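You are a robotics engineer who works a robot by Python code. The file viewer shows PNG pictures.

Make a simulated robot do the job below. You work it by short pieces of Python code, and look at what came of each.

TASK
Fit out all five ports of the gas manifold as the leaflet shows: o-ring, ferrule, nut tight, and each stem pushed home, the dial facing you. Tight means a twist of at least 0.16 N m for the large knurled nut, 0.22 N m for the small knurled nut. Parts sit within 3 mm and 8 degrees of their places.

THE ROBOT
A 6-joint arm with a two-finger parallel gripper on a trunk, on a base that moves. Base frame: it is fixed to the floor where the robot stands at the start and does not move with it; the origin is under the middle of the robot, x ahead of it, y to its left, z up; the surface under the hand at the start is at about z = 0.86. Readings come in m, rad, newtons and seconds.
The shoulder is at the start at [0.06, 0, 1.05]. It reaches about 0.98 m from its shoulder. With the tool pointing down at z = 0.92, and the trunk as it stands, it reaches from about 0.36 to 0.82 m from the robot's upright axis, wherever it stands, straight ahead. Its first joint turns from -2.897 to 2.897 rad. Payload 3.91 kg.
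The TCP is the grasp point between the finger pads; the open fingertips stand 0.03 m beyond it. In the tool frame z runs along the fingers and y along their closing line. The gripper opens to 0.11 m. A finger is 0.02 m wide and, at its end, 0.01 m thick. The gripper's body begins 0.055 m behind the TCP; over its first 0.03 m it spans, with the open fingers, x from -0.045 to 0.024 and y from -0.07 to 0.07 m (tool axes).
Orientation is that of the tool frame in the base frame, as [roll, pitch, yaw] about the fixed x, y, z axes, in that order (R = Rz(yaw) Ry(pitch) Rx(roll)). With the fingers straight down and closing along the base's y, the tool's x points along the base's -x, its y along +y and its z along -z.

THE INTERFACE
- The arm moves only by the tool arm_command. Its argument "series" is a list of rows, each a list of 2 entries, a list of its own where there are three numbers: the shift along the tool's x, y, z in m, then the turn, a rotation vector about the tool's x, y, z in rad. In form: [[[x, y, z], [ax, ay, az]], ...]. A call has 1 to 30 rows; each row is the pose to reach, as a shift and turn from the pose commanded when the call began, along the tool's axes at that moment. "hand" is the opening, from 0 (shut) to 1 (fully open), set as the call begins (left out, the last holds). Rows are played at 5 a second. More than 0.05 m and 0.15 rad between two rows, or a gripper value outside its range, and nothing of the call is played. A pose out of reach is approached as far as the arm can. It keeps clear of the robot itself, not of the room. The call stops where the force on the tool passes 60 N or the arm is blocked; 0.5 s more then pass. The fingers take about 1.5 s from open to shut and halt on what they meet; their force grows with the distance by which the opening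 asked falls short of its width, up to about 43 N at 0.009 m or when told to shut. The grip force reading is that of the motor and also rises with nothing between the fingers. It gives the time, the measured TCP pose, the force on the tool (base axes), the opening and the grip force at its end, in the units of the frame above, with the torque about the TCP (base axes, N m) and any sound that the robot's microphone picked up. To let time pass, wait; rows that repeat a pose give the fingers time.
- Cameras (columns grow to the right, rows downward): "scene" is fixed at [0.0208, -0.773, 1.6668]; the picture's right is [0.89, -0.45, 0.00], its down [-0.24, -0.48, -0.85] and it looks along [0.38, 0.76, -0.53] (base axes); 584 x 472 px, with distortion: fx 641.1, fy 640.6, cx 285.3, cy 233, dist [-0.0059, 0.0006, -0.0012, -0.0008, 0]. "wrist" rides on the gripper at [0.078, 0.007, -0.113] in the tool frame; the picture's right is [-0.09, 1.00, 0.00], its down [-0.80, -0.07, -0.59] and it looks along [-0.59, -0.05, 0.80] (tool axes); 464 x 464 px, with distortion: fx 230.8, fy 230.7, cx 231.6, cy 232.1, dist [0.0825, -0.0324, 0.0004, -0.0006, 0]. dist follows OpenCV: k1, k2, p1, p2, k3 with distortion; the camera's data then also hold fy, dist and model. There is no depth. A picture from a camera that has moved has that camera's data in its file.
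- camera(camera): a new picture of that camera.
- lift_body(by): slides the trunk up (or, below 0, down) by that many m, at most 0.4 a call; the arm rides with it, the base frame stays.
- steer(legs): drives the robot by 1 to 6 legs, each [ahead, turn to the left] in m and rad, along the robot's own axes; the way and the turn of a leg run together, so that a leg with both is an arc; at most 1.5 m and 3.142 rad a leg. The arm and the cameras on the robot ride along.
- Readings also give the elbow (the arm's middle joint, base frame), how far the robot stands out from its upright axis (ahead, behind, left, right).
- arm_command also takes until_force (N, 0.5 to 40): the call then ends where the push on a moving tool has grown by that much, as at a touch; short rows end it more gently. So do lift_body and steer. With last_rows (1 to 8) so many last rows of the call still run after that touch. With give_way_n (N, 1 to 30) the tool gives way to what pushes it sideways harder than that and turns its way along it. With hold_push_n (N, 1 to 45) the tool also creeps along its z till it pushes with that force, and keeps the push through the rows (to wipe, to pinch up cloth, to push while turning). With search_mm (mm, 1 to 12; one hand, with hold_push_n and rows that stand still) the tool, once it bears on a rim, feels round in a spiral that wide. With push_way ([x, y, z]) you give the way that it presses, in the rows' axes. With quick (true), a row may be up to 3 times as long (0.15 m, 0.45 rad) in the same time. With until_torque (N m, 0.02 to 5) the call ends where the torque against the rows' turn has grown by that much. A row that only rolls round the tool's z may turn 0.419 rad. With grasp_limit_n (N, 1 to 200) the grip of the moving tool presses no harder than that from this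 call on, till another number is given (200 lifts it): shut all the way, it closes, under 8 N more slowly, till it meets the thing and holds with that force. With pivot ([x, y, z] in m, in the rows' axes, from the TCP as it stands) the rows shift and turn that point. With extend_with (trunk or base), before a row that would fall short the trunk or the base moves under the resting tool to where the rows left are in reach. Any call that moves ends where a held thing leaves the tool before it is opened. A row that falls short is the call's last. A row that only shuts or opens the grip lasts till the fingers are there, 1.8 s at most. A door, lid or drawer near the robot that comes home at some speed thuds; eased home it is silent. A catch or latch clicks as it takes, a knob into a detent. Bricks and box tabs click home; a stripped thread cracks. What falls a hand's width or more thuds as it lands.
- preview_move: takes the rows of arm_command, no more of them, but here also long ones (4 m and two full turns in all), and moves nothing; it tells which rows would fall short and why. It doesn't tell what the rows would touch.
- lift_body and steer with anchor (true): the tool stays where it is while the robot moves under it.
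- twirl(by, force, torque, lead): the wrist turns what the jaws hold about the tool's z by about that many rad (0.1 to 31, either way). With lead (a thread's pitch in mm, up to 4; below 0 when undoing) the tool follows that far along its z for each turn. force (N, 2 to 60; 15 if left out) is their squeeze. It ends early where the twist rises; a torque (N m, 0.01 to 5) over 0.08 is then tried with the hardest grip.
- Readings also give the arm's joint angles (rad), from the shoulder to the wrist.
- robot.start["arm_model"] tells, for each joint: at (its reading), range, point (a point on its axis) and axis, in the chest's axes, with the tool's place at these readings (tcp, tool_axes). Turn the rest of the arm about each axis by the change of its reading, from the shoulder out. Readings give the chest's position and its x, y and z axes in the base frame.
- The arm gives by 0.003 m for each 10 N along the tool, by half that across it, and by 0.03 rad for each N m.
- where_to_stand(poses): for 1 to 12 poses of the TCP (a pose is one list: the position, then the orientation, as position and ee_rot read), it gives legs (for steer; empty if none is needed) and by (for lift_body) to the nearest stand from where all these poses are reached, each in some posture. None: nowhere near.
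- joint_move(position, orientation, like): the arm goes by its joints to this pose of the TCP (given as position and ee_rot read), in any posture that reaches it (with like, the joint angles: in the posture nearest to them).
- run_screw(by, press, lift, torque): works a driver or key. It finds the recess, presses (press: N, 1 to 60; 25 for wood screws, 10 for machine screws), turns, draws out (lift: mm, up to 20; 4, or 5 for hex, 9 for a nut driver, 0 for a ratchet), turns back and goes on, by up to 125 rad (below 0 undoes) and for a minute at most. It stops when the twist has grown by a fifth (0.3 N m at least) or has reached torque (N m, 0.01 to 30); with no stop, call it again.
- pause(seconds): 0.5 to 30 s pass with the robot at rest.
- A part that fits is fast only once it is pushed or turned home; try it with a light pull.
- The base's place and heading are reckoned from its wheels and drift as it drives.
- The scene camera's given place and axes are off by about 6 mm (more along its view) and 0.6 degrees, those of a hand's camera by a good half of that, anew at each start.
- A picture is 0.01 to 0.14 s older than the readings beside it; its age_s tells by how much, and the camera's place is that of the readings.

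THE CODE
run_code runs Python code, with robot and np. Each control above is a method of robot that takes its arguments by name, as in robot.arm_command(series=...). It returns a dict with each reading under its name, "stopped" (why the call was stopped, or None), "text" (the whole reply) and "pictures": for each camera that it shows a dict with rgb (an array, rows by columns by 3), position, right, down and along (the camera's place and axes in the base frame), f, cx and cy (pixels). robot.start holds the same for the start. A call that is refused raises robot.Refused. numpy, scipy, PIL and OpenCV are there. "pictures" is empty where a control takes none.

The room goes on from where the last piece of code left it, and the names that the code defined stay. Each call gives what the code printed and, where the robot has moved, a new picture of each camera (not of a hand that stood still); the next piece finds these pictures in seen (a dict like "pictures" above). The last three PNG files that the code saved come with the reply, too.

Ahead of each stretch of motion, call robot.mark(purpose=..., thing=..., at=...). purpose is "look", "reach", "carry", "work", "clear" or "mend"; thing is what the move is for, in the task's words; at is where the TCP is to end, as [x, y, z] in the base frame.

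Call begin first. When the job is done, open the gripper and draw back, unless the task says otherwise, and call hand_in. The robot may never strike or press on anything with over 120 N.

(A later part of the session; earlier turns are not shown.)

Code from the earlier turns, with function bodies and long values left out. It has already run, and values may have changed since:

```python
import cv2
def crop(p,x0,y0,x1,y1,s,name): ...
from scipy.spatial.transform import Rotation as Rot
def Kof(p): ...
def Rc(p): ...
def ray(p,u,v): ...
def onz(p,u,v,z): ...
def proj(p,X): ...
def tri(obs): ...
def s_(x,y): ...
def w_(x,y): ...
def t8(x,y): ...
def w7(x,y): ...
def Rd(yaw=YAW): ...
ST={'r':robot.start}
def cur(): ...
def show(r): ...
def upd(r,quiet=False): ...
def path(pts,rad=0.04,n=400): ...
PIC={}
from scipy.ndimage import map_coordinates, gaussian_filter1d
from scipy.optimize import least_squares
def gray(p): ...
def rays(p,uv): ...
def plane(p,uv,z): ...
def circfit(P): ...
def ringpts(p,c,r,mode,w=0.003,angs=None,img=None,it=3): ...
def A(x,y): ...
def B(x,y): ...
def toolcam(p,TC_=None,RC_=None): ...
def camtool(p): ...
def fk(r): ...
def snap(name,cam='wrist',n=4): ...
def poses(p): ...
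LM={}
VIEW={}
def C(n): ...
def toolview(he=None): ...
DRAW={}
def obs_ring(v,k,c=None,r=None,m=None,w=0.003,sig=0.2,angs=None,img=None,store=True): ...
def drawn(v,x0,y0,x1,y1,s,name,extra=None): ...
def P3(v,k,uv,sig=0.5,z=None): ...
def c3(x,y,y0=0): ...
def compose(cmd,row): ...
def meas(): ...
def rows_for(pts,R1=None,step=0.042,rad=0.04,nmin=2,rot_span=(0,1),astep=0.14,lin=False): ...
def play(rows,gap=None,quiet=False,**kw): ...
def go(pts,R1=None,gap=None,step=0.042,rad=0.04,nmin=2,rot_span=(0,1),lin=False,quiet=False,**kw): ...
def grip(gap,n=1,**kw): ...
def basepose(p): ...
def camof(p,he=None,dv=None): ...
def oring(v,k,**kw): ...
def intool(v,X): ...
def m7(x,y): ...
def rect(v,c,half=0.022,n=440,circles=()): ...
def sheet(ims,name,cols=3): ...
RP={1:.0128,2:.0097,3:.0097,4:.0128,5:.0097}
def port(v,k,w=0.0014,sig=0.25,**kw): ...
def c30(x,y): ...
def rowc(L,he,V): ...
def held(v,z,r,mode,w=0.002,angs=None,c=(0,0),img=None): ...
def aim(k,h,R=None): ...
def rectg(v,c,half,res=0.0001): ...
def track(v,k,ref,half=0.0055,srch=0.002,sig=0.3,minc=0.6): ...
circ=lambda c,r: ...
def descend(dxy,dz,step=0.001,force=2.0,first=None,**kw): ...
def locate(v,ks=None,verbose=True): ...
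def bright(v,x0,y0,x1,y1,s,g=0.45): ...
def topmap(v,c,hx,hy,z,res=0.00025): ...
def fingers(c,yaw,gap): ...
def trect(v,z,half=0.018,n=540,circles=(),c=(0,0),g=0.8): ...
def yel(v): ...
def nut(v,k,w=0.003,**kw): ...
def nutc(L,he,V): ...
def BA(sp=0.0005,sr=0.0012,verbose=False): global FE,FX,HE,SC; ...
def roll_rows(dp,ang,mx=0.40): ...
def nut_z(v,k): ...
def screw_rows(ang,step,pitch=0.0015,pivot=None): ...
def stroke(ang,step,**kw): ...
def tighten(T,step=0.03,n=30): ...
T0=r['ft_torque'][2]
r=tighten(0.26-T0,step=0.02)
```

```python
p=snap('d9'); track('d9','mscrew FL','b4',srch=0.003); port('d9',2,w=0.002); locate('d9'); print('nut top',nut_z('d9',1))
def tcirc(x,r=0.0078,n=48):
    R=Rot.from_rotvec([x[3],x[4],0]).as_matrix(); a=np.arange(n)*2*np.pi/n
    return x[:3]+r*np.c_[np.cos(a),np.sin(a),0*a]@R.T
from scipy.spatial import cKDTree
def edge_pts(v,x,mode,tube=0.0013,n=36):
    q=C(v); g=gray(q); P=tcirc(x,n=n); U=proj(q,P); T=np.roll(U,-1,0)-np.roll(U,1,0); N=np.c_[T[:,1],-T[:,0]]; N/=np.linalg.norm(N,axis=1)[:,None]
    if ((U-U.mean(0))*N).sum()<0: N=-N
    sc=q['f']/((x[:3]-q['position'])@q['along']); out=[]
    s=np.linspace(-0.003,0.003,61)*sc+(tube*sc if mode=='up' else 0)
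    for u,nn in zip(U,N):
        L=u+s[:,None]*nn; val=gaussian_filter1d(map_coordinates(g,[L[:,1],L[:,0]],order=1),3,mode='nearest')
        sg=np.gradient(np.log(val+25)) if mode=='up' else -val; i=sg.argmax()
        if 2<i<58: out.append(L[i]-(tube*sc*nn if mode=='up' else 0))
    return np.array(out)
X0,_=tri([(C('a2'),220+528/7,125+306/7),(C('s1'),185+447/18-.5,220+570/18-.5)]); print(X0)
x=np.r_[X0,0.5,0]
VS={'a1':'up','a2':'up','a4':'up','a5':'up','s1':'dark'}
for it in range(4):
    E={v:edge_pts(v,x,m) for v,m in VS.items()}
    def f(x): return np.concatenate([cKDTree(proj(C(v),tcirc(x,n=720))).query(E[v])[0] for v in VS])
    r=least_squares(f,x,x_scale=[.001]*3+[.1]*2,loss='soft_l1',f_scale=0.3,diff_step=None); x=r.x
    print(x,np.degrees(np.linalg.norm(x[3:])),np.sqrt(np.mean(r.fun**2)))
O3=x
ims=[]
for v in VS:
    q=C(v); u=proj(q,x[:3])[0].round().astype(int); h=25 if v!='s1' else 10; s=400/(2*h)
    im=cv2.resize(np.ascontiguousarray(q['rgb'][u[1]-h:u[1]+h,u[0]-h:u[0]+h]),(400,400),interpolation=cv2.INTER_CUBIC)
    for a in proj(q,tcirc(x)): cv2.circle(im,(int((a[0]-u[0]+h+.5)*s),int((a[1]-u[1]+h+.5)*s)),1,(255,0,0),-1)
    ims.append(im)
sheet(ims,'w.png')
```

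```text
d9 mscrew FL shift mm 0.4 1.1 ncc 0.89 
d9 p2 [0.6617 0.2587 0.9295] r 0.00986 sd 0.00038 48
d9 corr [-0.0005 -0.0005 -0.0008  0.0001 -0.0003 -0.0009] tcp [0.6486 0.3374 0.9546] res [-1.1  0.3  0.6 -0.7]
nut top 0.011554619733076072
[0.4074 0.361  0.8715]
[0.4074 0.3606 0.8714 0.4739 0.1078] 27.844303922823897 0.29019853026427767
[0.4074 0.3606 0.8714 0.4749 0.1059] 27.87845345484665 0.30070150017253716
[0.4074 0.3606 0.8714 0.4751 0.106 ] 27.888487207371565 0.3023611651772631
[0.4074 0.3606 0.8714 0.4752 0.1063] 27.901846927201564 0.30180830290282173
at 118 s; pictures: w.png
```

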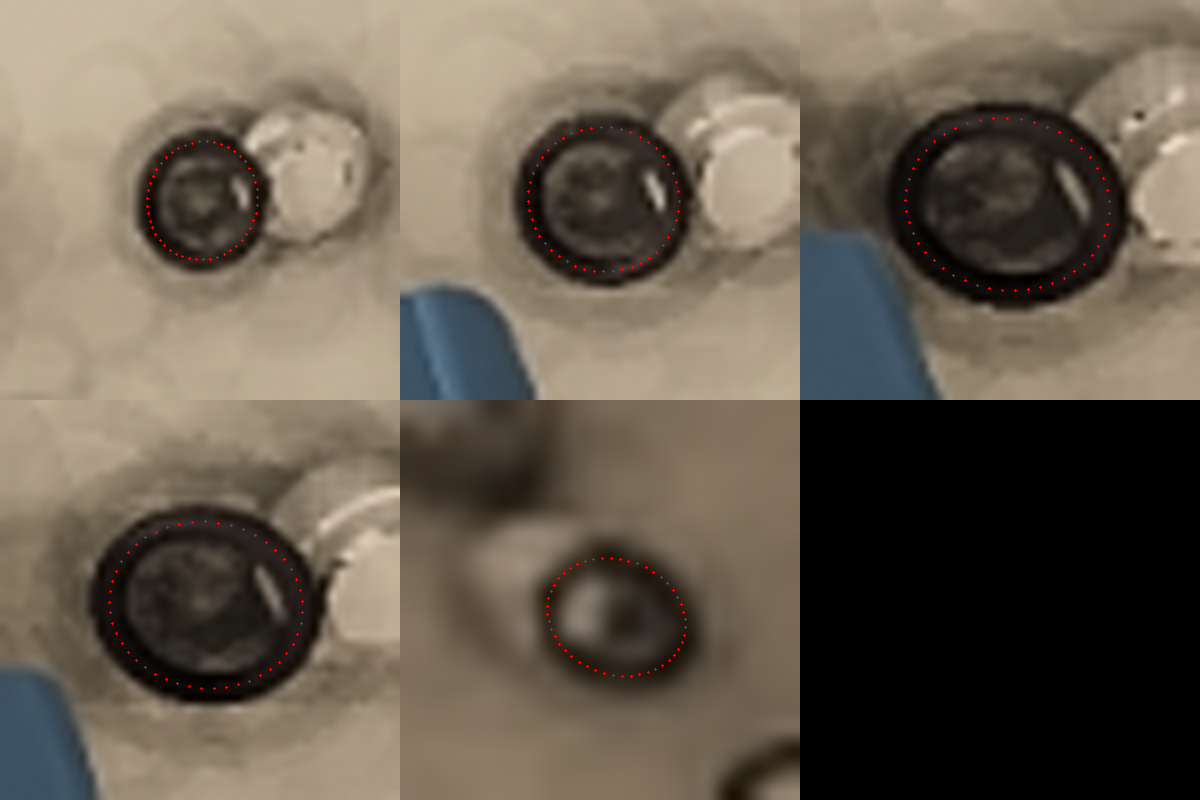

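```python
ax=np.array([O3[3],O3[4],0]); ax/=np.linalg.norm(ax); ya=np.arctan2(ax[1],ax[0])
RT=Rot.from_rotvec(ax*np.radians(29.5)).as_matrix()@Rd(ya+np.pi/2)
oc=np.array([O3[0],O3[1],0.8712]); h3=np.array([0.0035,0,0.0284])
G=oc-RT@h3; pre=G-RT[:,2]*0.03
print(G,pre,RT)
robot.mark(purpose='clear',thing='large knurled nut',at=[0.648,0.337,0.99])
grip(0.052)
c=ST['cmd'][0].copy()
wp=[c+[0,0,0.06],pre-RT[:,2]*0.07,pre]
print(robot.preview_move(series=rows_for(wp,RT,rad=0.05,rot_span=(0.12,0.85)))['text'])
robot.mark(purpose='reach',thing='small o-ring',at=list(map(float,G)))
go(wp,RT,rad=0.05,rot_span=(0.12,0.85))
p=snap('e1');print(ST['r']['joint angles'])
crop(p,150,110,330,250,7,'w2.png')
```

```text
[0.4097 0.3499 0.8976] [0.413  0.3355 0.9238] [[ 0.19   -0.9759 -0.1075]
 [-0.8494 -0.2183  0.4805]
 [-0.4924  0.     -0.8704]]
t 118.9 pos [0.6501, 0.3383, 0.9564] rot [3.14, -0.005, -2.183] F [0.4, -0.2, 0.1] T [-0.02, 0.03, 0.03] gap 0.052 gf 0.1 stopped None
   > mean force: [-0.27, -0.23, 0.34]
   > joints allow a turn about the tool's z of: [3.316, -2.443]
   meas [0.6497 0.3377 0.9552] meas-cmd [ 0.0624 -0.0025 -0.8283] rot err [-0.0001  0.0006  0.0035]
every row is in reach
t 122.0 pos [0.4124, 0.3358, 0.9226] rot [-3.14, 0.513, -1.348] F [0.1, -0.6, 0.2] T [-0.02, 0.02, 0.01] gap 0.052 gf 0.0 stopped None
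   > joints allow a turn about the tool's z of: [5.061, -0.873]
   meas [0.4122 0.3348 0.9228] meas-cmd [-0.7998 -0.6376 -0.9176] rot err [-0.0002 -0.0012  0.0017]
[-0.564, 0.457, 0.0, 2.114, 0.953, 0.606, -2.04]
at 122 s; pictures: scene, wrist, w2.png
```

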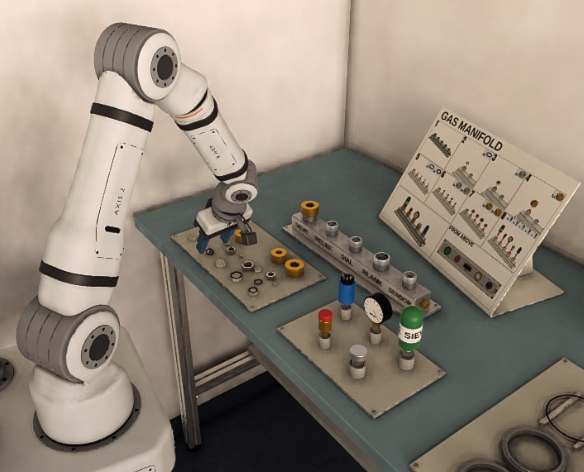

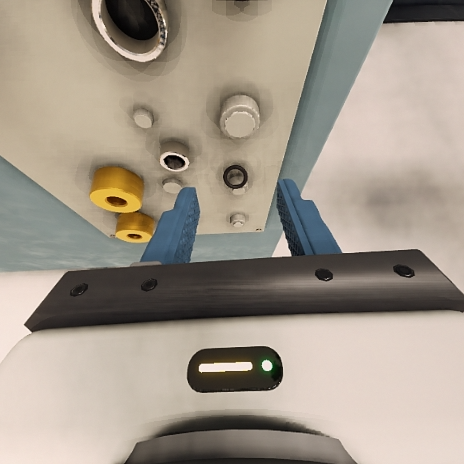

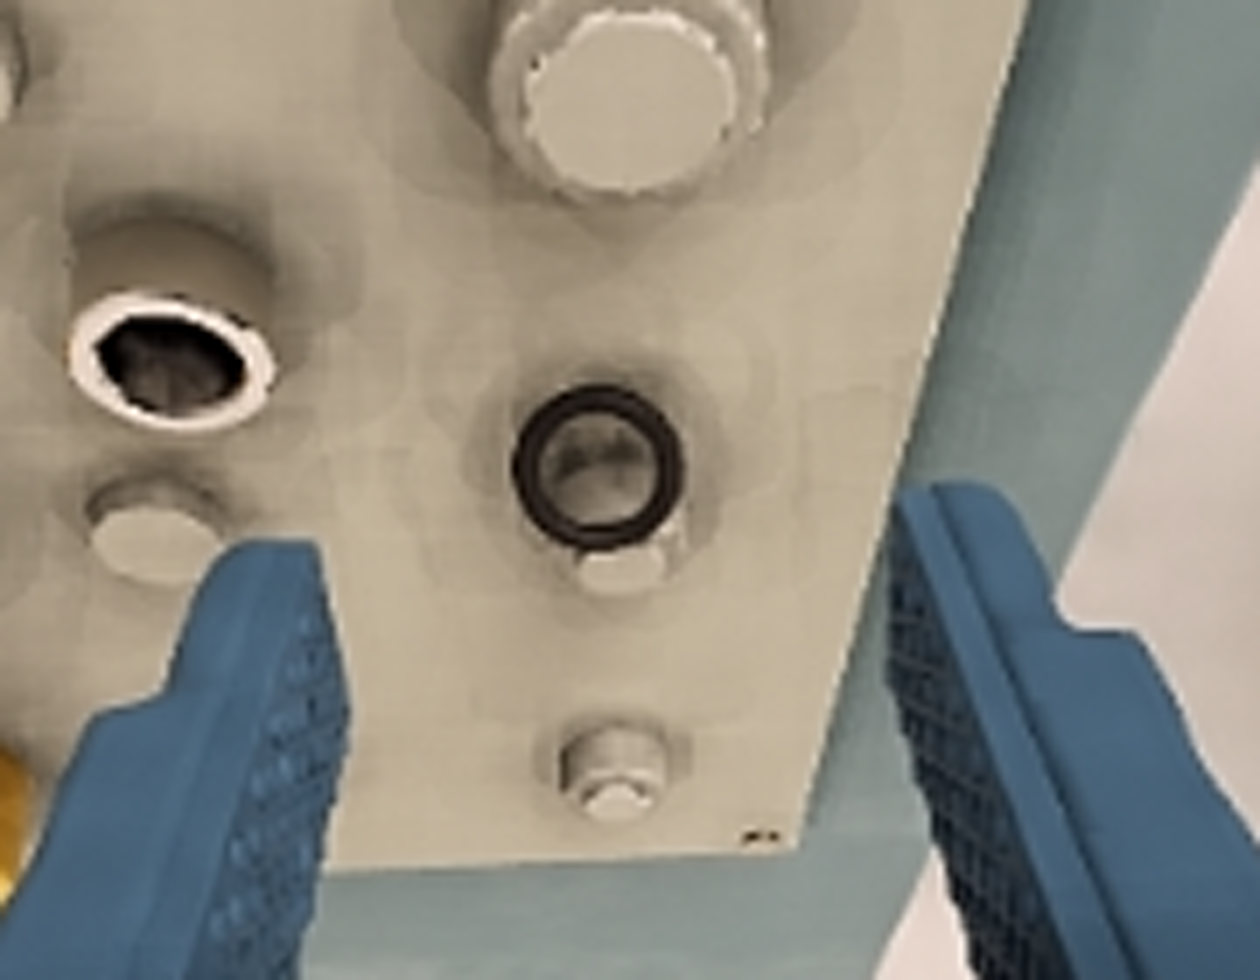

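```python
obs_ring('e1','fS2',w=0.002); locate('e1')
VS={'a2':'up','a4':'up','a5':'up','s1':'dark','e1':'dark'}
x=O3.copy()
for it in range(3):
    E={v:edge_pts(v,x,m) for v,m in VS.items()}
    def f(x): return np.concatenate([cKDTree(proj(C(v),tcirc(x,n=720))).query(E[v])[0] for v in VS])
    r=least_squares(f,x,x_scale=[.001]*3+[.1]*2,loss='soft_l1',f_scale=0.3); x=r.x
print(x,np.degrees(np.linalg.norm(x[3:])),np.sqrt(np.mean(r.fun**2)))
it_=intool('e1',x[:3]); print('in tool',it_, 'normal in tool',C('e1')['tR'].T@Rot.from_rotvec([x[3],x[4],0]).as_matrix()[:,2])
hh=held('e1',it_[2],0.0078,'dark',c=it_[:2],w=0.003)
```

```text
e1 fS2 [0.4506 0.3455 0.8754] r 0.00821 sd 0.00016 48
e1 corr [ 0.0005 -0.0008 -0.0009 -0.0003  0.0001 -0.0002] tcp [0.4124 0.3337 0.9219] res [-0.2 -0.6]
[0.4077 0.3608 0.8708 0.4635 0.1025] 27.199180027857878 0.3965558826122929
in tool [ 0.0012 -0.0013  0.058 ] normal in tool [-0.04    0.001  -0.9992]
held e1 [ 0.0011 -0.001   0.058 ] r 0.00791 sd 0.00013 48
at 122 s; pictures: none, as the robot has not moved
```

```python
def approach(dt,fr=(0.08,0.2,0.36,0.52,0.68,0.82,0.91,0.96,1.0),force=2.5,gap=None):
    """shift dt in the tool frame, the sideways part early; stops at a touch"""
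    c0=ST['cmd']; rows=[[[float(dt[0]*min(1,f/0.5)),float(dt[1]*min(1,f/0.5)),float(dt[2]*f)],[0,0,0]] for f in fr]
    r=play(rows,gap,until_force=force)
    if r['stopped']:
        m=ST['cmd'][0]; z=(m-c0[0])@c0[1][:,2]; ST['cmd']=compose(c0,[[dt[0],dt[1],z],[0,0,0]])
    return r
approach([-0.0021,-0.0008,0.0293],gap=0.027)
p=snap('e2')
obs_ring('e2','fS2',w=0.002); locate('e2'); it_=intool('e2',x[:3]); print(it_)
hh=held('e2',it_[2],0.0078,'dark',c=it_[:2],w=0.003)
crop(p,190,150,290,240,12,'w2.png')
```

```text
t 124.2 pos [0.4095, 0.3509, 0.8977] rot [-3.14, 0.513, -1.348] F [0.4, 0.0, 0.0] T [0.03, -0.02, -0.03] gap 0.0274 gf 0.0 stopped None
   > joints allow a turn about the tool's z of: [5.061, -0.873]
   meas [0.4096 0.3502 0.8979] meas-cmd [-0.6488 -1.2761 -1.4035] rot err [-0.0006 -0.0013  0.0014]
e2 fS2 [0.4518 0.3453 0.8754] r 0.00819 sd 0.00015 48
e2 corr [-0.0005 -0.0006 -0.0009 -0.      0.0003 -0.0002] tcp [0.4093 0.3497 0.897 ] res [ 0.2 -0.5]
[ 0.0031 -0.0008  0.0283]
held e2 [ 0.0029 -0.0008  0.0283] r 0.00792 sd 0.00032 48
at 124 s; pictures: scene, wrist, w2.png
```

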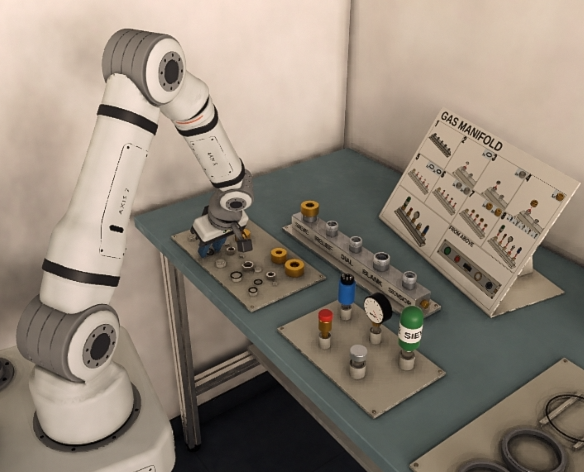

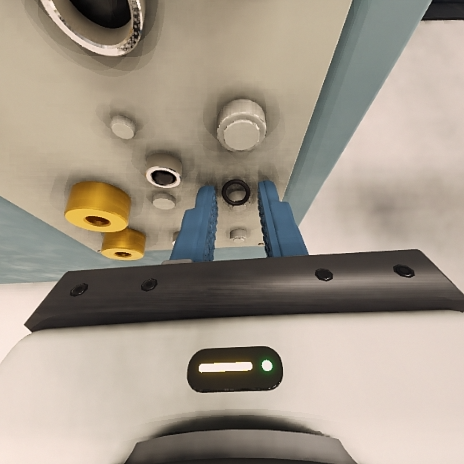

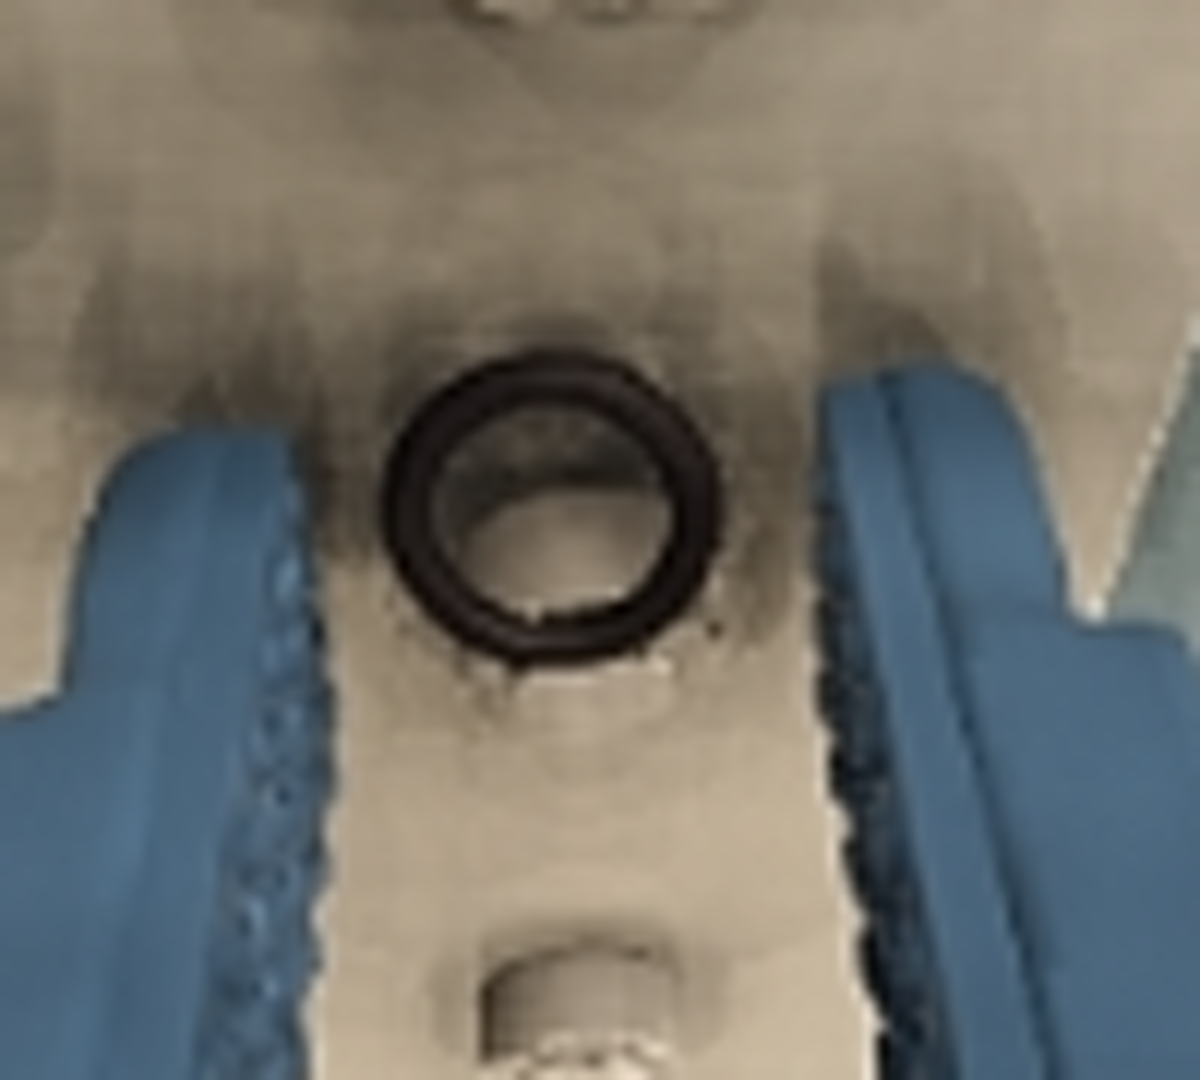

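```python
grip(0.0157)
p=snap('e3')
hh=held('e3',0.0283,0.0065,'down',c=(0.003,0),w=0.002)
crop(p,190,150,290,240,12,'w2.png')
```

```text
t 125.0 pos [0.4085, 0.3505, 0.8967] rot [-3.14, 0.513, -1.348] F [-0.2, 0.2, -0.2] T [-0.02, -0.02, -0.03] gap 0.0181 gf 7.9 stopped None
   > mean force: [0.13, -0.18, 0.0]
   > joints allow a turn about the tool's z of: [5.061, -0.873]
   meas [0.4088 0.35   0.8973] meas-cmd [-1.3543 -1.5262 -1.981 ] rot err [-0.0003 -0.0017  0.0023]
held e3 [ 0.0024 -0.      0.0283] r 0.00634 sd 0.00037 48
at 125 s; pictures: scene, wrist, w2.png
```

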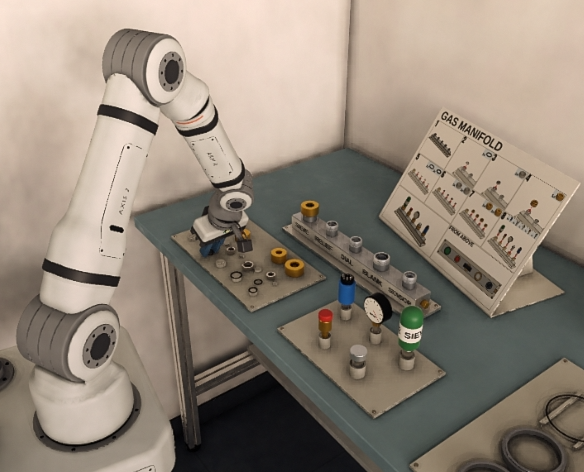

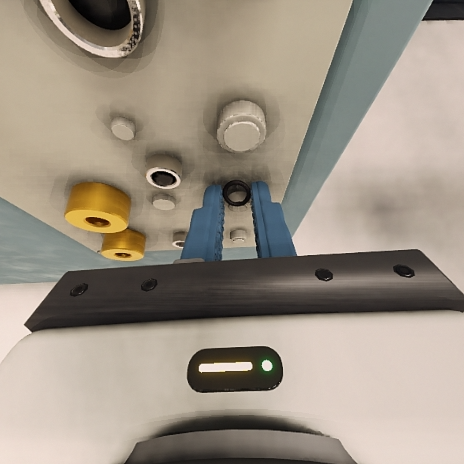

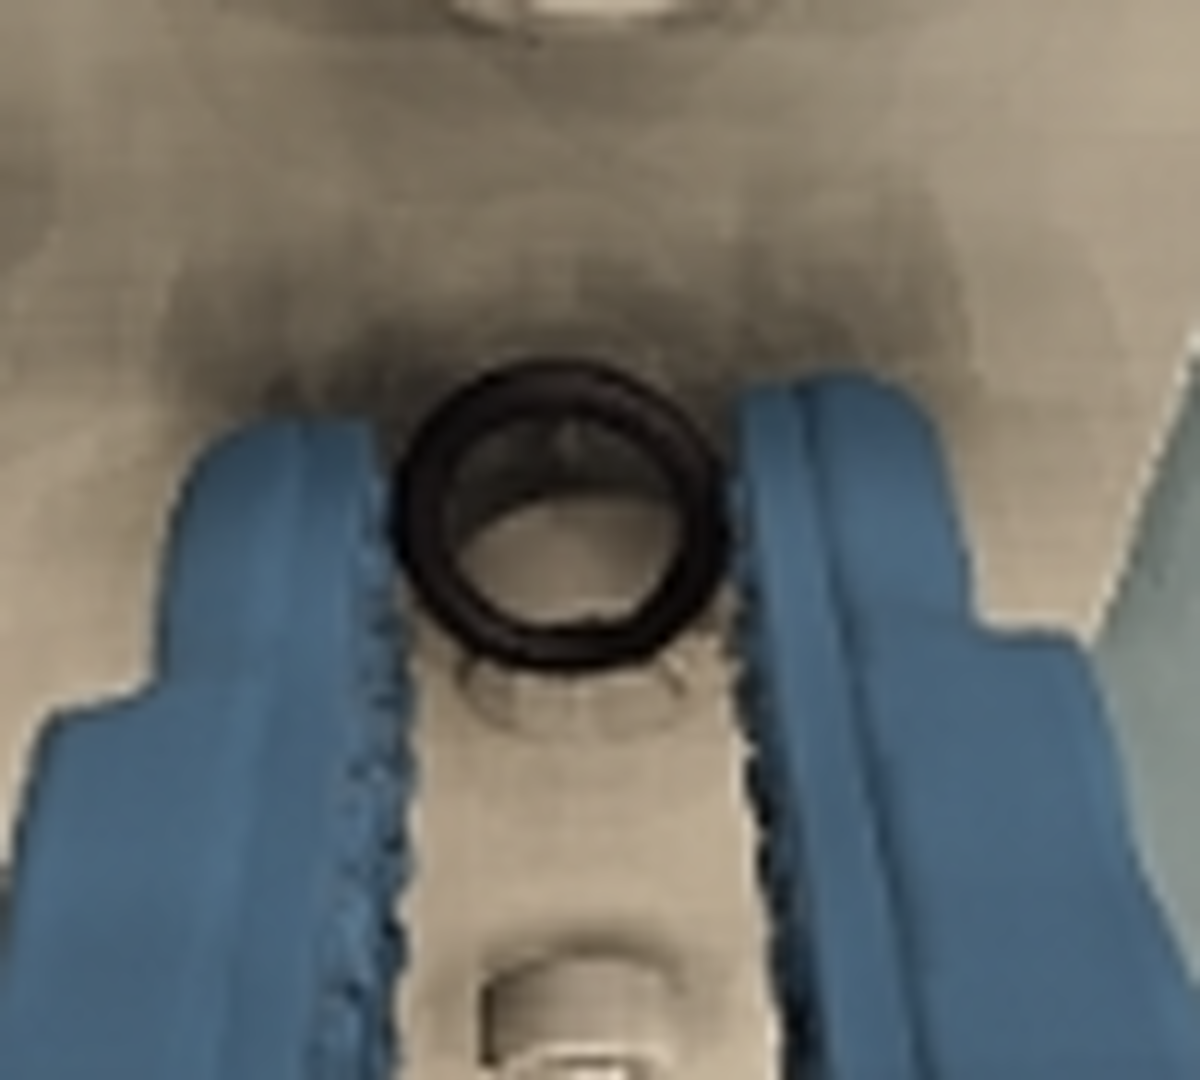

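```python
h=np.array([0.0024,0,0.0283]); t=aim(2,h)
robot.mark(purpose='carry',thing='small o-ring',at=[float(t[0]),float(t[1]),0.9595])
c=ST['cmd'][0].copy()
go([c+[0.005,-0.02,0.11],[t[0],t[1],1.045],[t[0],t[1],1.005]],Rd(),rad=0.06,rot_span=(0.08,0.85))
p=snap('e4');poses(p)
for k in(2,3,4): port('e4',k,w=0.0018)
track('e4','mscrew FL','b1'); track('e4','parts screw BR','b1'); track('e4','mscrew BL','b1')
hh=held('e4',0.0283,0.0065,'down',c=(0.0024,0),w=0.002)
drawn('e4',0,110,400,240,4,'w.png')
sheet([trect('e4',0.0283,half=0.014,circles=(0.0065,0.0091),c=hh[:2],n=600)],'w2.png',1)
```

```text
t 129.6 pos [0.6628, 0.2595, 1.0037] rot [-3.138, 0.005, -2.974] F [-0.1, 0.3, 0.3] T [0.0, 0.02, -0.03] gap 0.0181 gf 8.4 stopped None
   > joints allow a turn about the tool's z of: [2.618, -3.142]
   meas [0.6627 0.2587 1.0034] meas-cmd [-0.4163 -0.0338 -1.6291] rot err [-0.0023 -0.0039  0.0051]
cam [0.6619 0.2592 1.0035] [-0.0017 -0.0024  0.0058]
read [0.6628 0.2595 1.0037] [-0.0027 -0.0055  0.0053]
fk [0.6626 0.2579 1.003 ] [-0.0019 -0.0023  0.0049]
e4 p2 [0.661  0.258  0.9295] r 0.00989 sd 0.00036 48
e4 p3 [0.6737 0.1789 0.9295] r 0.00961 sd 0.00038 48
e4 p4 [0.6861 0.1001 0.9294] r 0.01287 sd 0.00029 48
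e4 mscrew FL shift mm 0.2 -0.1 ncc 0.83 
e4 parts screw BR shift mm 0.1 -0.5 ncc 0.87 
e4 mscrew BL shift mm -2.0 -2.0 ncc 0.26 REJ
held e4 [ 0.0024 -0.0001  0.0283] r 0.00649 sd 0.00015 48
at 130 s; pictures: scene, wrist, w.png, w2.png
```

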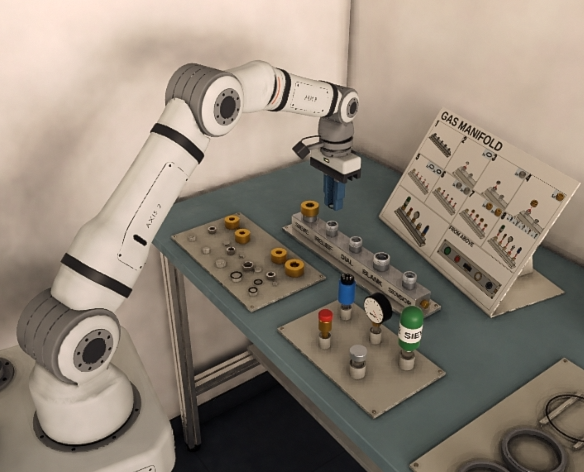

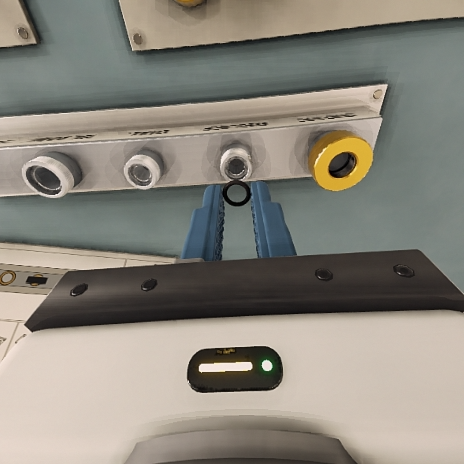

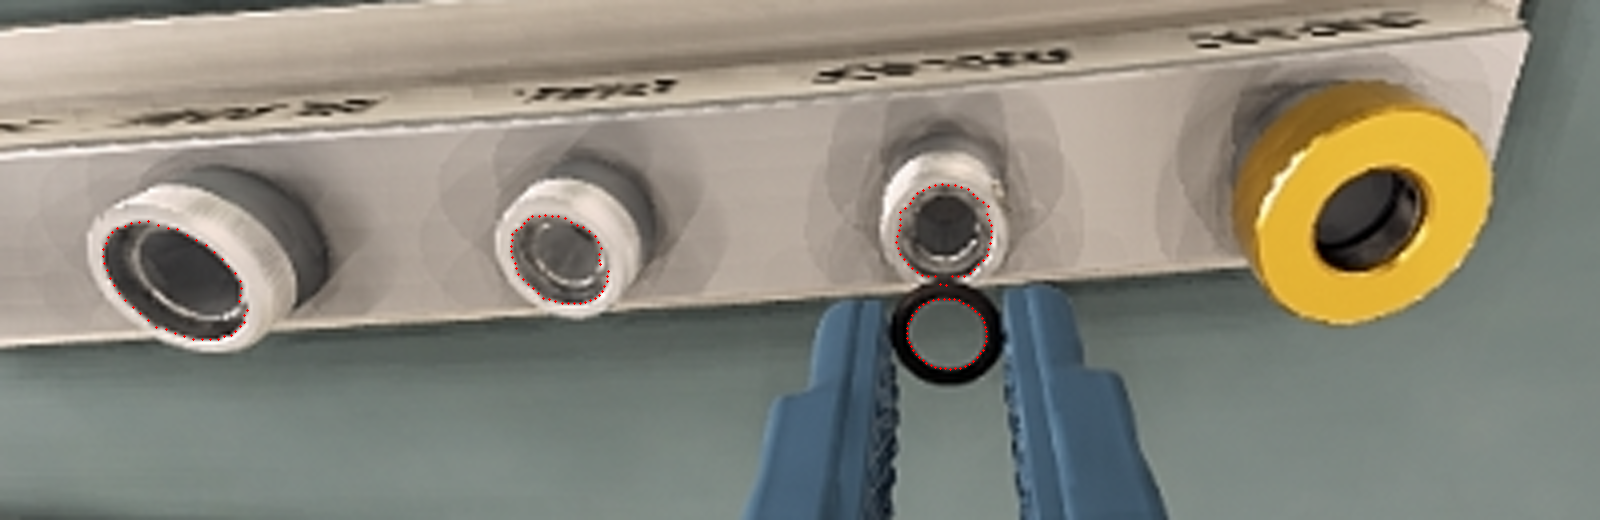

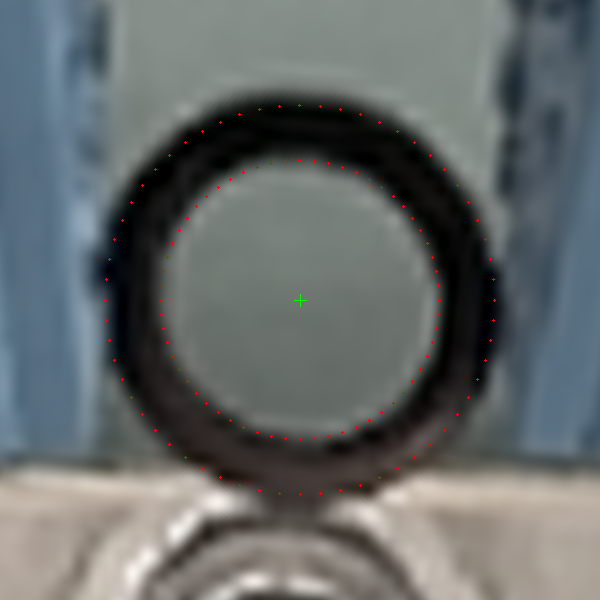

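```python
def arc(v,c,r,mode,span,w=0.0015,toward=True,img=None):
    q=C(v); d=q['position']-c; a0=np.degrees(np.arctan2(d[1],d[0]))+(0 if toward else 180)
    c=np.array(c,float); g=gray(q) if img is None else img
    for it in range(2):
        rr=np.linspace(r-w,r+w,41); uv=[]
        for a in np.radians(a0+np.arange(-span,span+1,4)):
            dd=np.array([np.cos(a),np.sin(a),0]); U=proj(q,c+rr[:,None]*dd)
            if U.min()<1 or U.max()>462: continue
            val=gaussian_filter1d(map_coordinates(g,[U[:,1],U[:,0]],order=1),4,mode='nearest'); s=np.gradient(val)*(1 if mode=='up' else -1)
            i=int(s.argmax())
            if i<2 or i>38: continue
            ww=np.clip(s-0.6*s[i],0,None)*(abs(np.arange(41)-i)<9); uv.append(proj(q,c+(rr*ww).sum()/ww.sum()*dd)[0])
        if len(uv)<8: return None
        uv=np.array(uv); P=plane(q,uv,c[2])
        res=least_squares(lambda x: np.linalg.norm(P[:,:2]-x,axis=1)-r,c[:2],loss='soft_l1',f_scale=0.0002); c[:2]=res.x
    return uv,c,np.std(res.fun),circfit(P)[0]
RT_={k:(0.0158 if RP[k]>0.01 else 0.0127) for k in RP}
s=BA()
for v,ks in {'b1':(1,2,3),'b2':(1,2),'b4':(1,2),'c6':(1,2),'d3':(2,3),'e4':(2,3,4)}.items():
    for k in ks:
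        c=LM['p%d'%k]-[0,0,0.012]; o=arc(v,c,RT_[k],'down',56); DRAW.setdefault(v,{})['t%d'%k]=o[0]
        q=C(v); d=c-q['position']; d[2]=0; dn=d/np.linalg.norm(d); tn=np.linalg.norm(d)/(q['position'][2]-c[2]); e=o[1]-c
        print(v,k,'along',round(e@dn*1000,2),'across',round(np.cross(dn,e)[2]*1000,2),'tan',round(tn,2),'sd',round(o[2]*1000,2),'rfree',round(o[3][2]*1000,1))
drawn('e4',0,110,400,240,4,'w.png')
```

```text
rms 0.44725798670420597 HE [-0.0039 -0.0024  0.0021  0.0054 -0.0047  0.0028] +- [0.0004 0.0002 0.0004 0.0011 0.0018 0.0013] e [0.0011 0.0088] SC [-0.0058 -0.0044 -0.0017  0.0019 -0.0009 -0.0106]
b1 1 along -0.3 across 0.08 tan 0.35 sd 0.33 rfree 16.8
b1 2 along -0.38 across 0.2 tan 0.52 sd 0.16 rfree 13.4
b1 3 along -0.4 across 0.03 tan 0.84 sd 0.14 rfree 13.1
b2 1 along -0.3 across -0.11 tan 0.48 sd 0.28 rfree 17.2
b2 2 along -0.33 across 0.12 tan 0.71 sd 0.16 rfree 13.4
b4 1 along -0.31 across 0.06 tan 0.49 sd 0.19 rfree 16.4
b4 2 along -0.44 across 0.08 tan 0.74 sd 0.18 rfree 13.8
c6 1 along -0.24 across 0.29 tan 0.47 sd 0.29 rfree 15.9
c6 2 along -0.42 across 0.28 tan 0.72 sd 0.29 rfree 13.5
d3 2 along -0.47 across 0.17 tan 0.66 sd 0.31 rfree 13.6
d3 3 along -0.36 across -0.05 tan 1.05 sd 0.15 rfree 13.4
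e4 2 along -0.28 across -0.21 tan 0.37 sd 0.21 rfree 13.0
e4 3 along -0.39 across 0.2 tan 0.57 sd 0.09 rfree 12.6
e4 4 along -0.38 across 0.11 tan 0.91 sd 0.16 rfree 16.5
at 130 s; pictures: w.png
```

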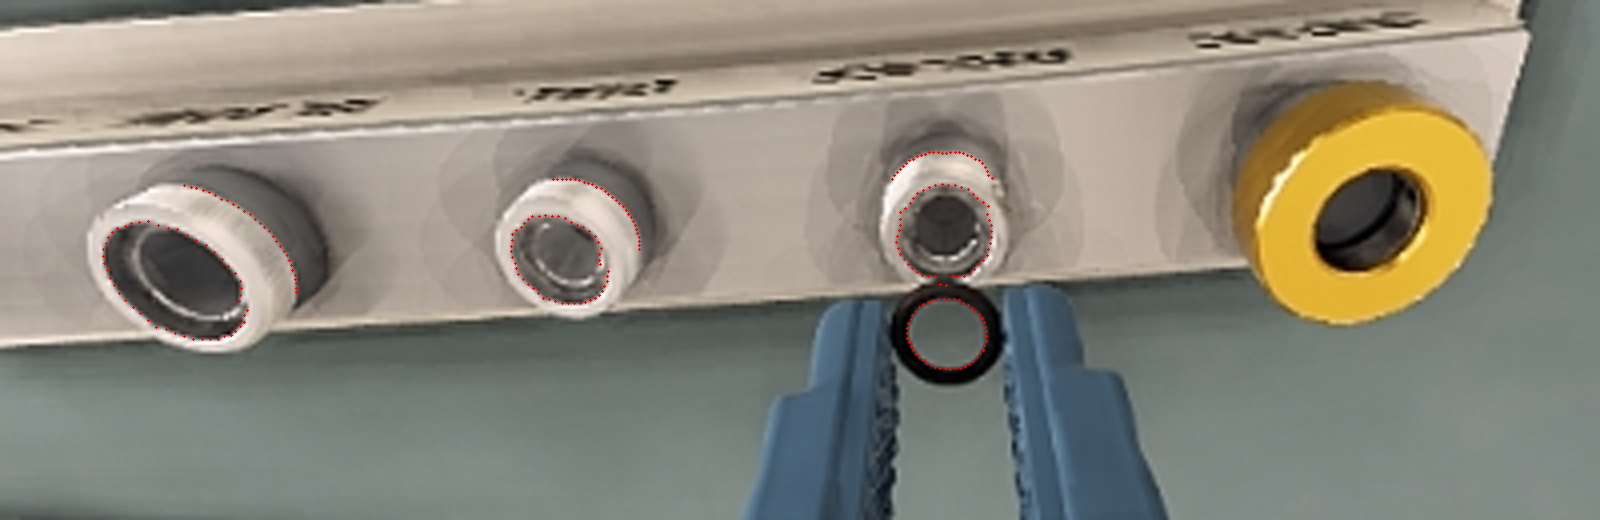

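```python
RT_={k:(0.01610 if RP[k]>0.01 else 0.01305) for k in RP}
def visible(q,X,m=6):
    U=proj(q,X); c=(np.atleast_2d(X)-q['position'])@q['along']
    return bool((c>0.02).all() and (U>m).all() and (U[:,0]<463-m).all() and (U[:,1]<252).all())
def mloc(v,mouths=(),threads=(),verbose=True):
    o=[]
    for rep in range(2):
        o=[]; q=C(v)
        for k in mouths:
            P=LM['p%d'%k]
            if not visible(q,circ(P,RP[k]+0.001),2): continue
            U,c,rr,sd=ringpts(q,P,RP[k],'up',w=0.0014); DRAW.setdefault(v,{})['p%d'%k]=U
            if sd<0.00042 and abs(rr-RP[k])<0.0003: o.append(('p%d'%k,P,proj(q,c)[0],0.3))
        for k in threads:
            P=LM['p%d'%k]-[0,0,0.012]
            if not visible(q,P,-5): continue
            a=arc(v,P,RT_[k],'down',56)
            if a is not None and a[2]<0.00045: o.append(('t%d'%k,P,proj(q,a[1])[0],0.25)); DRAW.setdefault(v,{})['t%d'%k]=a[0]
        def f(d):
            U=proj(camof(PIC[v],None,d),[x[1] for x in o])
            return np.r_[((U-np.array([x[2] for x in o]))/np.array([x[3] for x in o])[:,None]).ravel(),d[:3]/0.0006,d[3:]/0.0012]
        r=least_squares(f,np.zeros(6),x_scale=0.001); VIEW[v]=r.x
    if verbose: print(v,[x[0] for x in o],'corr',r.x,'tcp',C(v)['tt'],'res',np.round(r.fun[:-6],1))
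def err(v,k,h):
    q=C(v); e=q['tt']+q['tR']@h-LM['p%d'%k]; print('error mm',np.round(e*1000,2),'| tcp-cmd',np.round((q['tt']-ST['cmd'][0])*1000,2)); return e
h=held('e4',0.0283,0.0065,'down',c=(0.0024,0),w=0.002)
mloc('e4',(3,4),(2,3,4)); e=err('e4',2,h)
c=ST['cmd'][0].copy()
go([c[0]-e[0]-0.0003,c[1]-e[1],0.9655],step=0.02)
p=snap('e5'); mloc('e5',(3,4),(2,3,4)); e=err('e5',2,h)
drawn('e5',0,130,400,260,4,'w.png')
```

```text
held e4 [0.0027 0.     0.0283] r 0.0065 sd 0.00015 48
e4 ['p3', 'p4', 't2', 't3', 't4'] corr [-0.0003  0.0003 -0.      0.0001  0.0001  0.    ] tcp [0.6621 0.259  1.0033] res [ 0.3 -0.1  0.3  0.2  0.6  0.  -0.8 -0.3 -0.1  0.1]
error mm [-0.94  0.2  45.35] | tcp-cmd [-0.97  0.24 -1.71]
t 130.5 pos [0.6636, 0.2597, 0.9639] rot [-3.138, 0.005, -2.974] F [-1.3, -1.2, -0.3] T [-0.01, -0.05, 0.0] gap 0.0181 gf 8.4 stopped None
   > joints allow a turn about the tool's z of: [2.618, -3.142]
   meas [0.6636 0.259  0.964 ] meas-cmd [-0.1181  0.5042 -1.4967] rot err [-0.0018 -0.0049  0.0052]
e5 ['p3', 't2', 't3', 't4'] corr [-0.0007  0.0006  0.      0.      0.0001  0.0005] tcp [0.6627 0.2596 0.9638] res [-0.   0.5  0.9 -1.2 -0.9  0.7  0.4 -0.2]
error mm [-0.37  0.85  5.84] | tcp-cmd [-1.07  1.06 -1.72]
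at 130 s; pictures: scene, wrist, w.png
```

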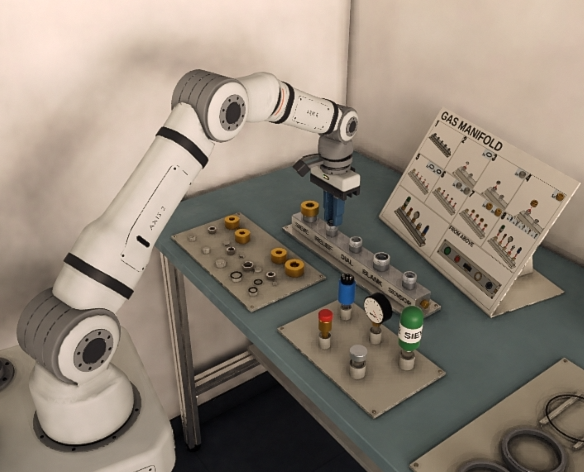

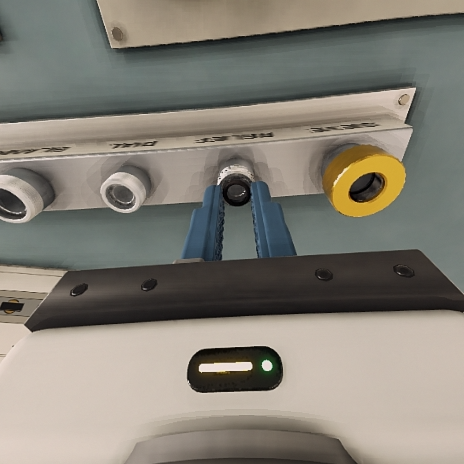

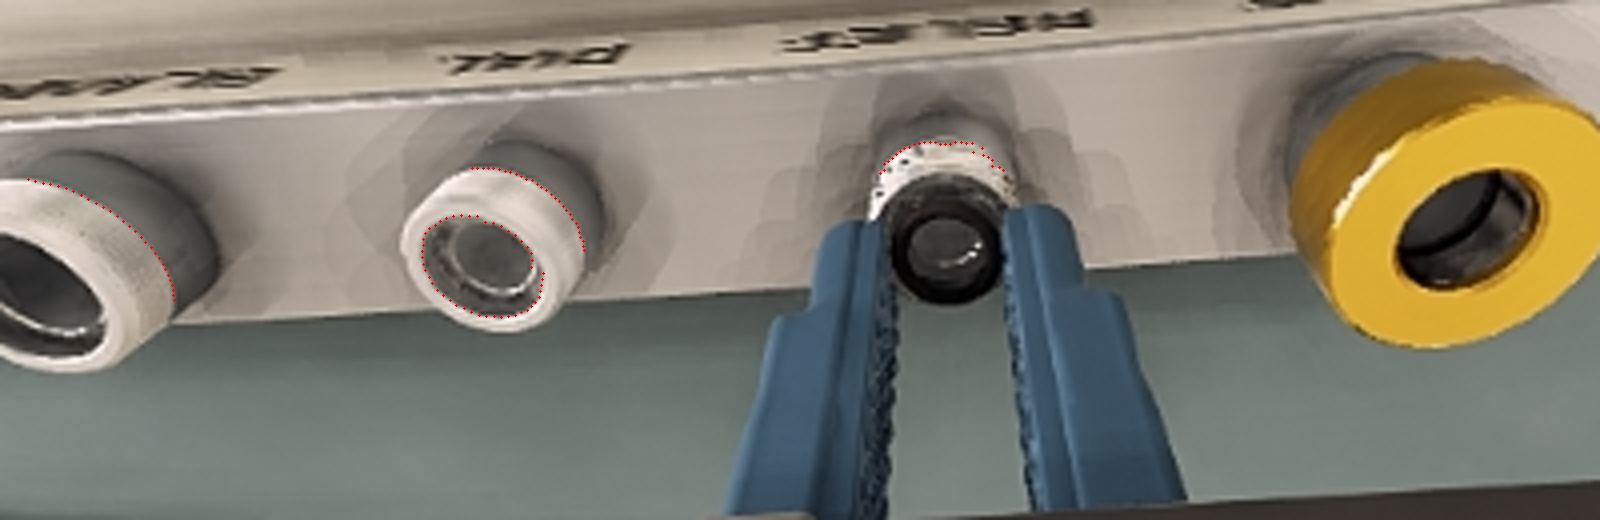

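```python
descend([0.0,-0.0009],0.009,first=[0.0015,0.003])
p=snap('e6'); mloc('e6',(3,4),(2,3,4)); e=err('e6',2,h)
crop(p,190,150,290,240,12,'w2.png')
```

```text
t 132.0 pos [0.6632, 0.258, 0.9598] rot [-3.138, 0.005, -2.974] F [-0.7, 0.1, 0.9] T [-0.03, 0.01, 0.02] gap 0.0181 gf 8.6 stopped stopped in row 5: the force on the tool changed by as much as was asked; the commanded pose now lies on the row's line, as far along as the tool got
   > joints allow a turn about the tool's z of: [2.618, -3.142]
   > stopped in row 5: the force on the tool changed by as much as was asked; the commanded pose now lies on the row's line, as far along as the tool got
   meas [0.6635 0.2575 0.9604] meas-cmd [0. 0. 0.] rot err [-0.0018 -0.0049  0.0042]
e6 ['p3', 't2', 't3', 't4'] corr [-0.0002  0.0006 -0.0006  0.0001  0.0001  0.0006] tcp [0.6629 0.2581 0.9598] res [ 0.5  0.2  0.  -0.6 -0.4 -0.2  0.3  0.4]
error mm [-0.12 -0.62  1.88] | tcp-cmd [-0.82  0.49 -0.56]
at 132 s; pictures: scene, wrist, w2.png
```

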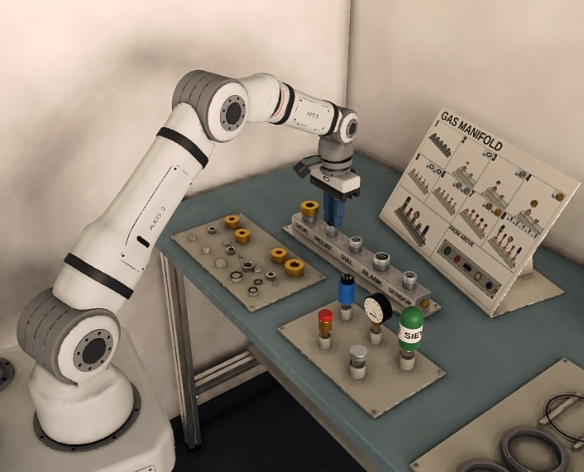

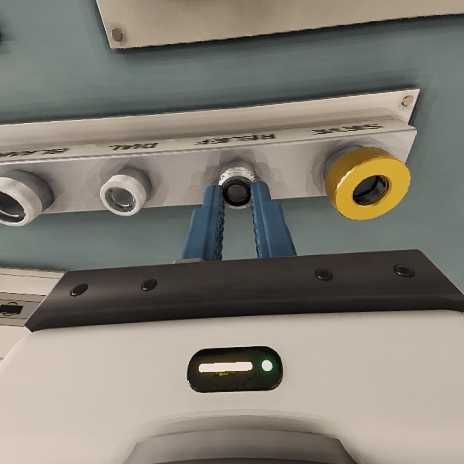

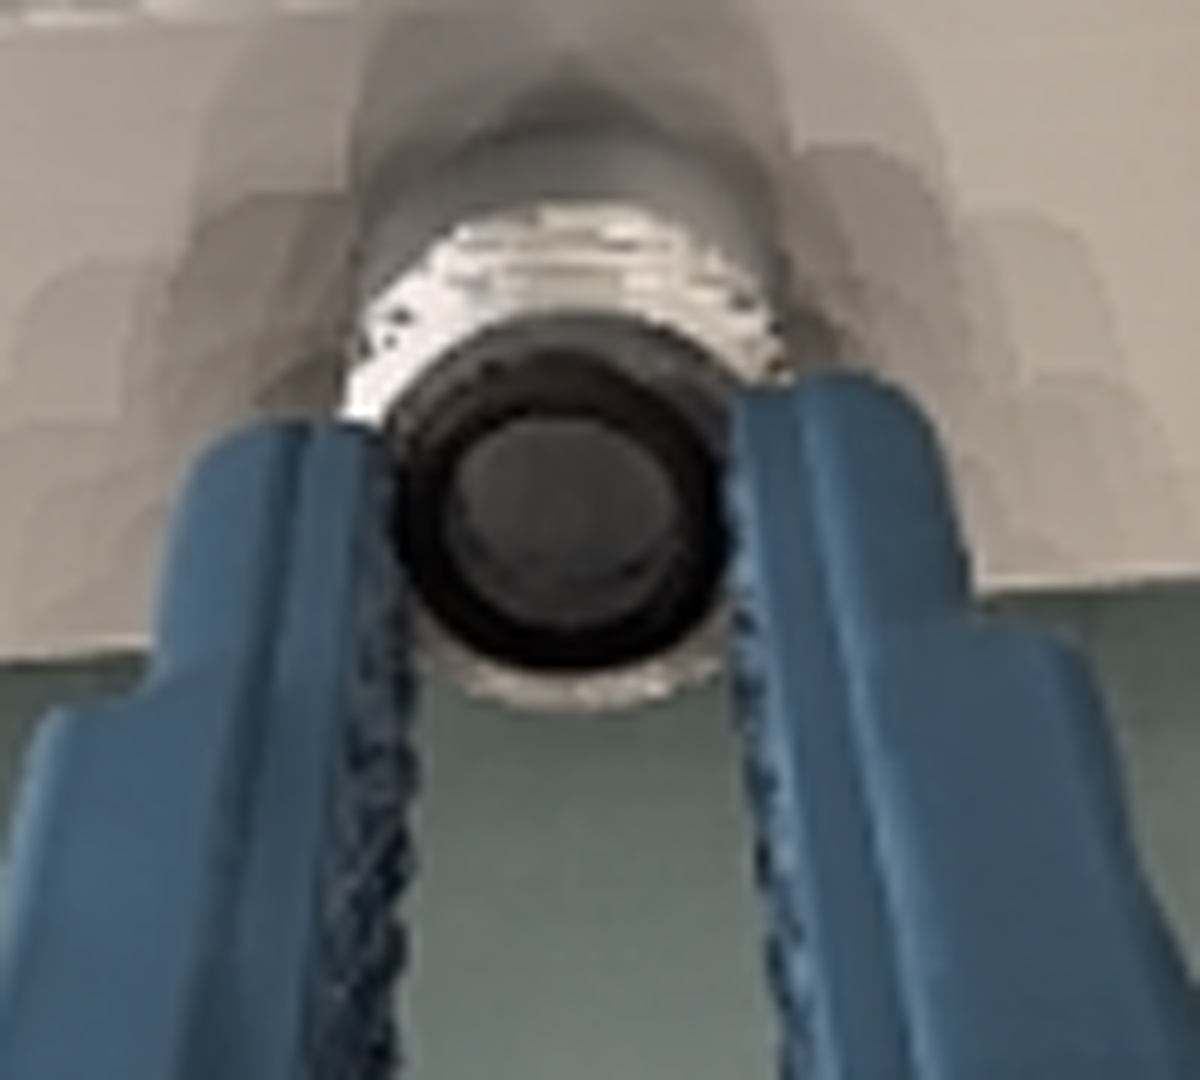

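```python
robot.mark(purpose='clear',thing='small o-ring',at=list(map(float,ST['cmd'][0])))
grip(0.028)
p=snap('e7')
sheet([bright(v,212,165,262,215,13,0.5) for v in('e6','e7')],'w.png',2)
```

```text
t 132.5 pos [0.6635, 0.258, 0.9595] rot [-3.138, 0.003, -2.974] F [0.0, -0.5, 0.0] T [0.02, -0.03, 0.04] gap 0.0284 gf 0.0 stopped None
   > mean force: [-0.22, 0.16, 0.27]
   > joints allow a turn about the tool's z of: [2.618, -3.142]
   meas [0.6636 0.2575 0.9595] meas-cmd [-0.1062 -0.1279 -0.8521] rot err [-0.0024 -0.0029  0.0052]
at 133 s; pictures: scene, wrist, w.png
```

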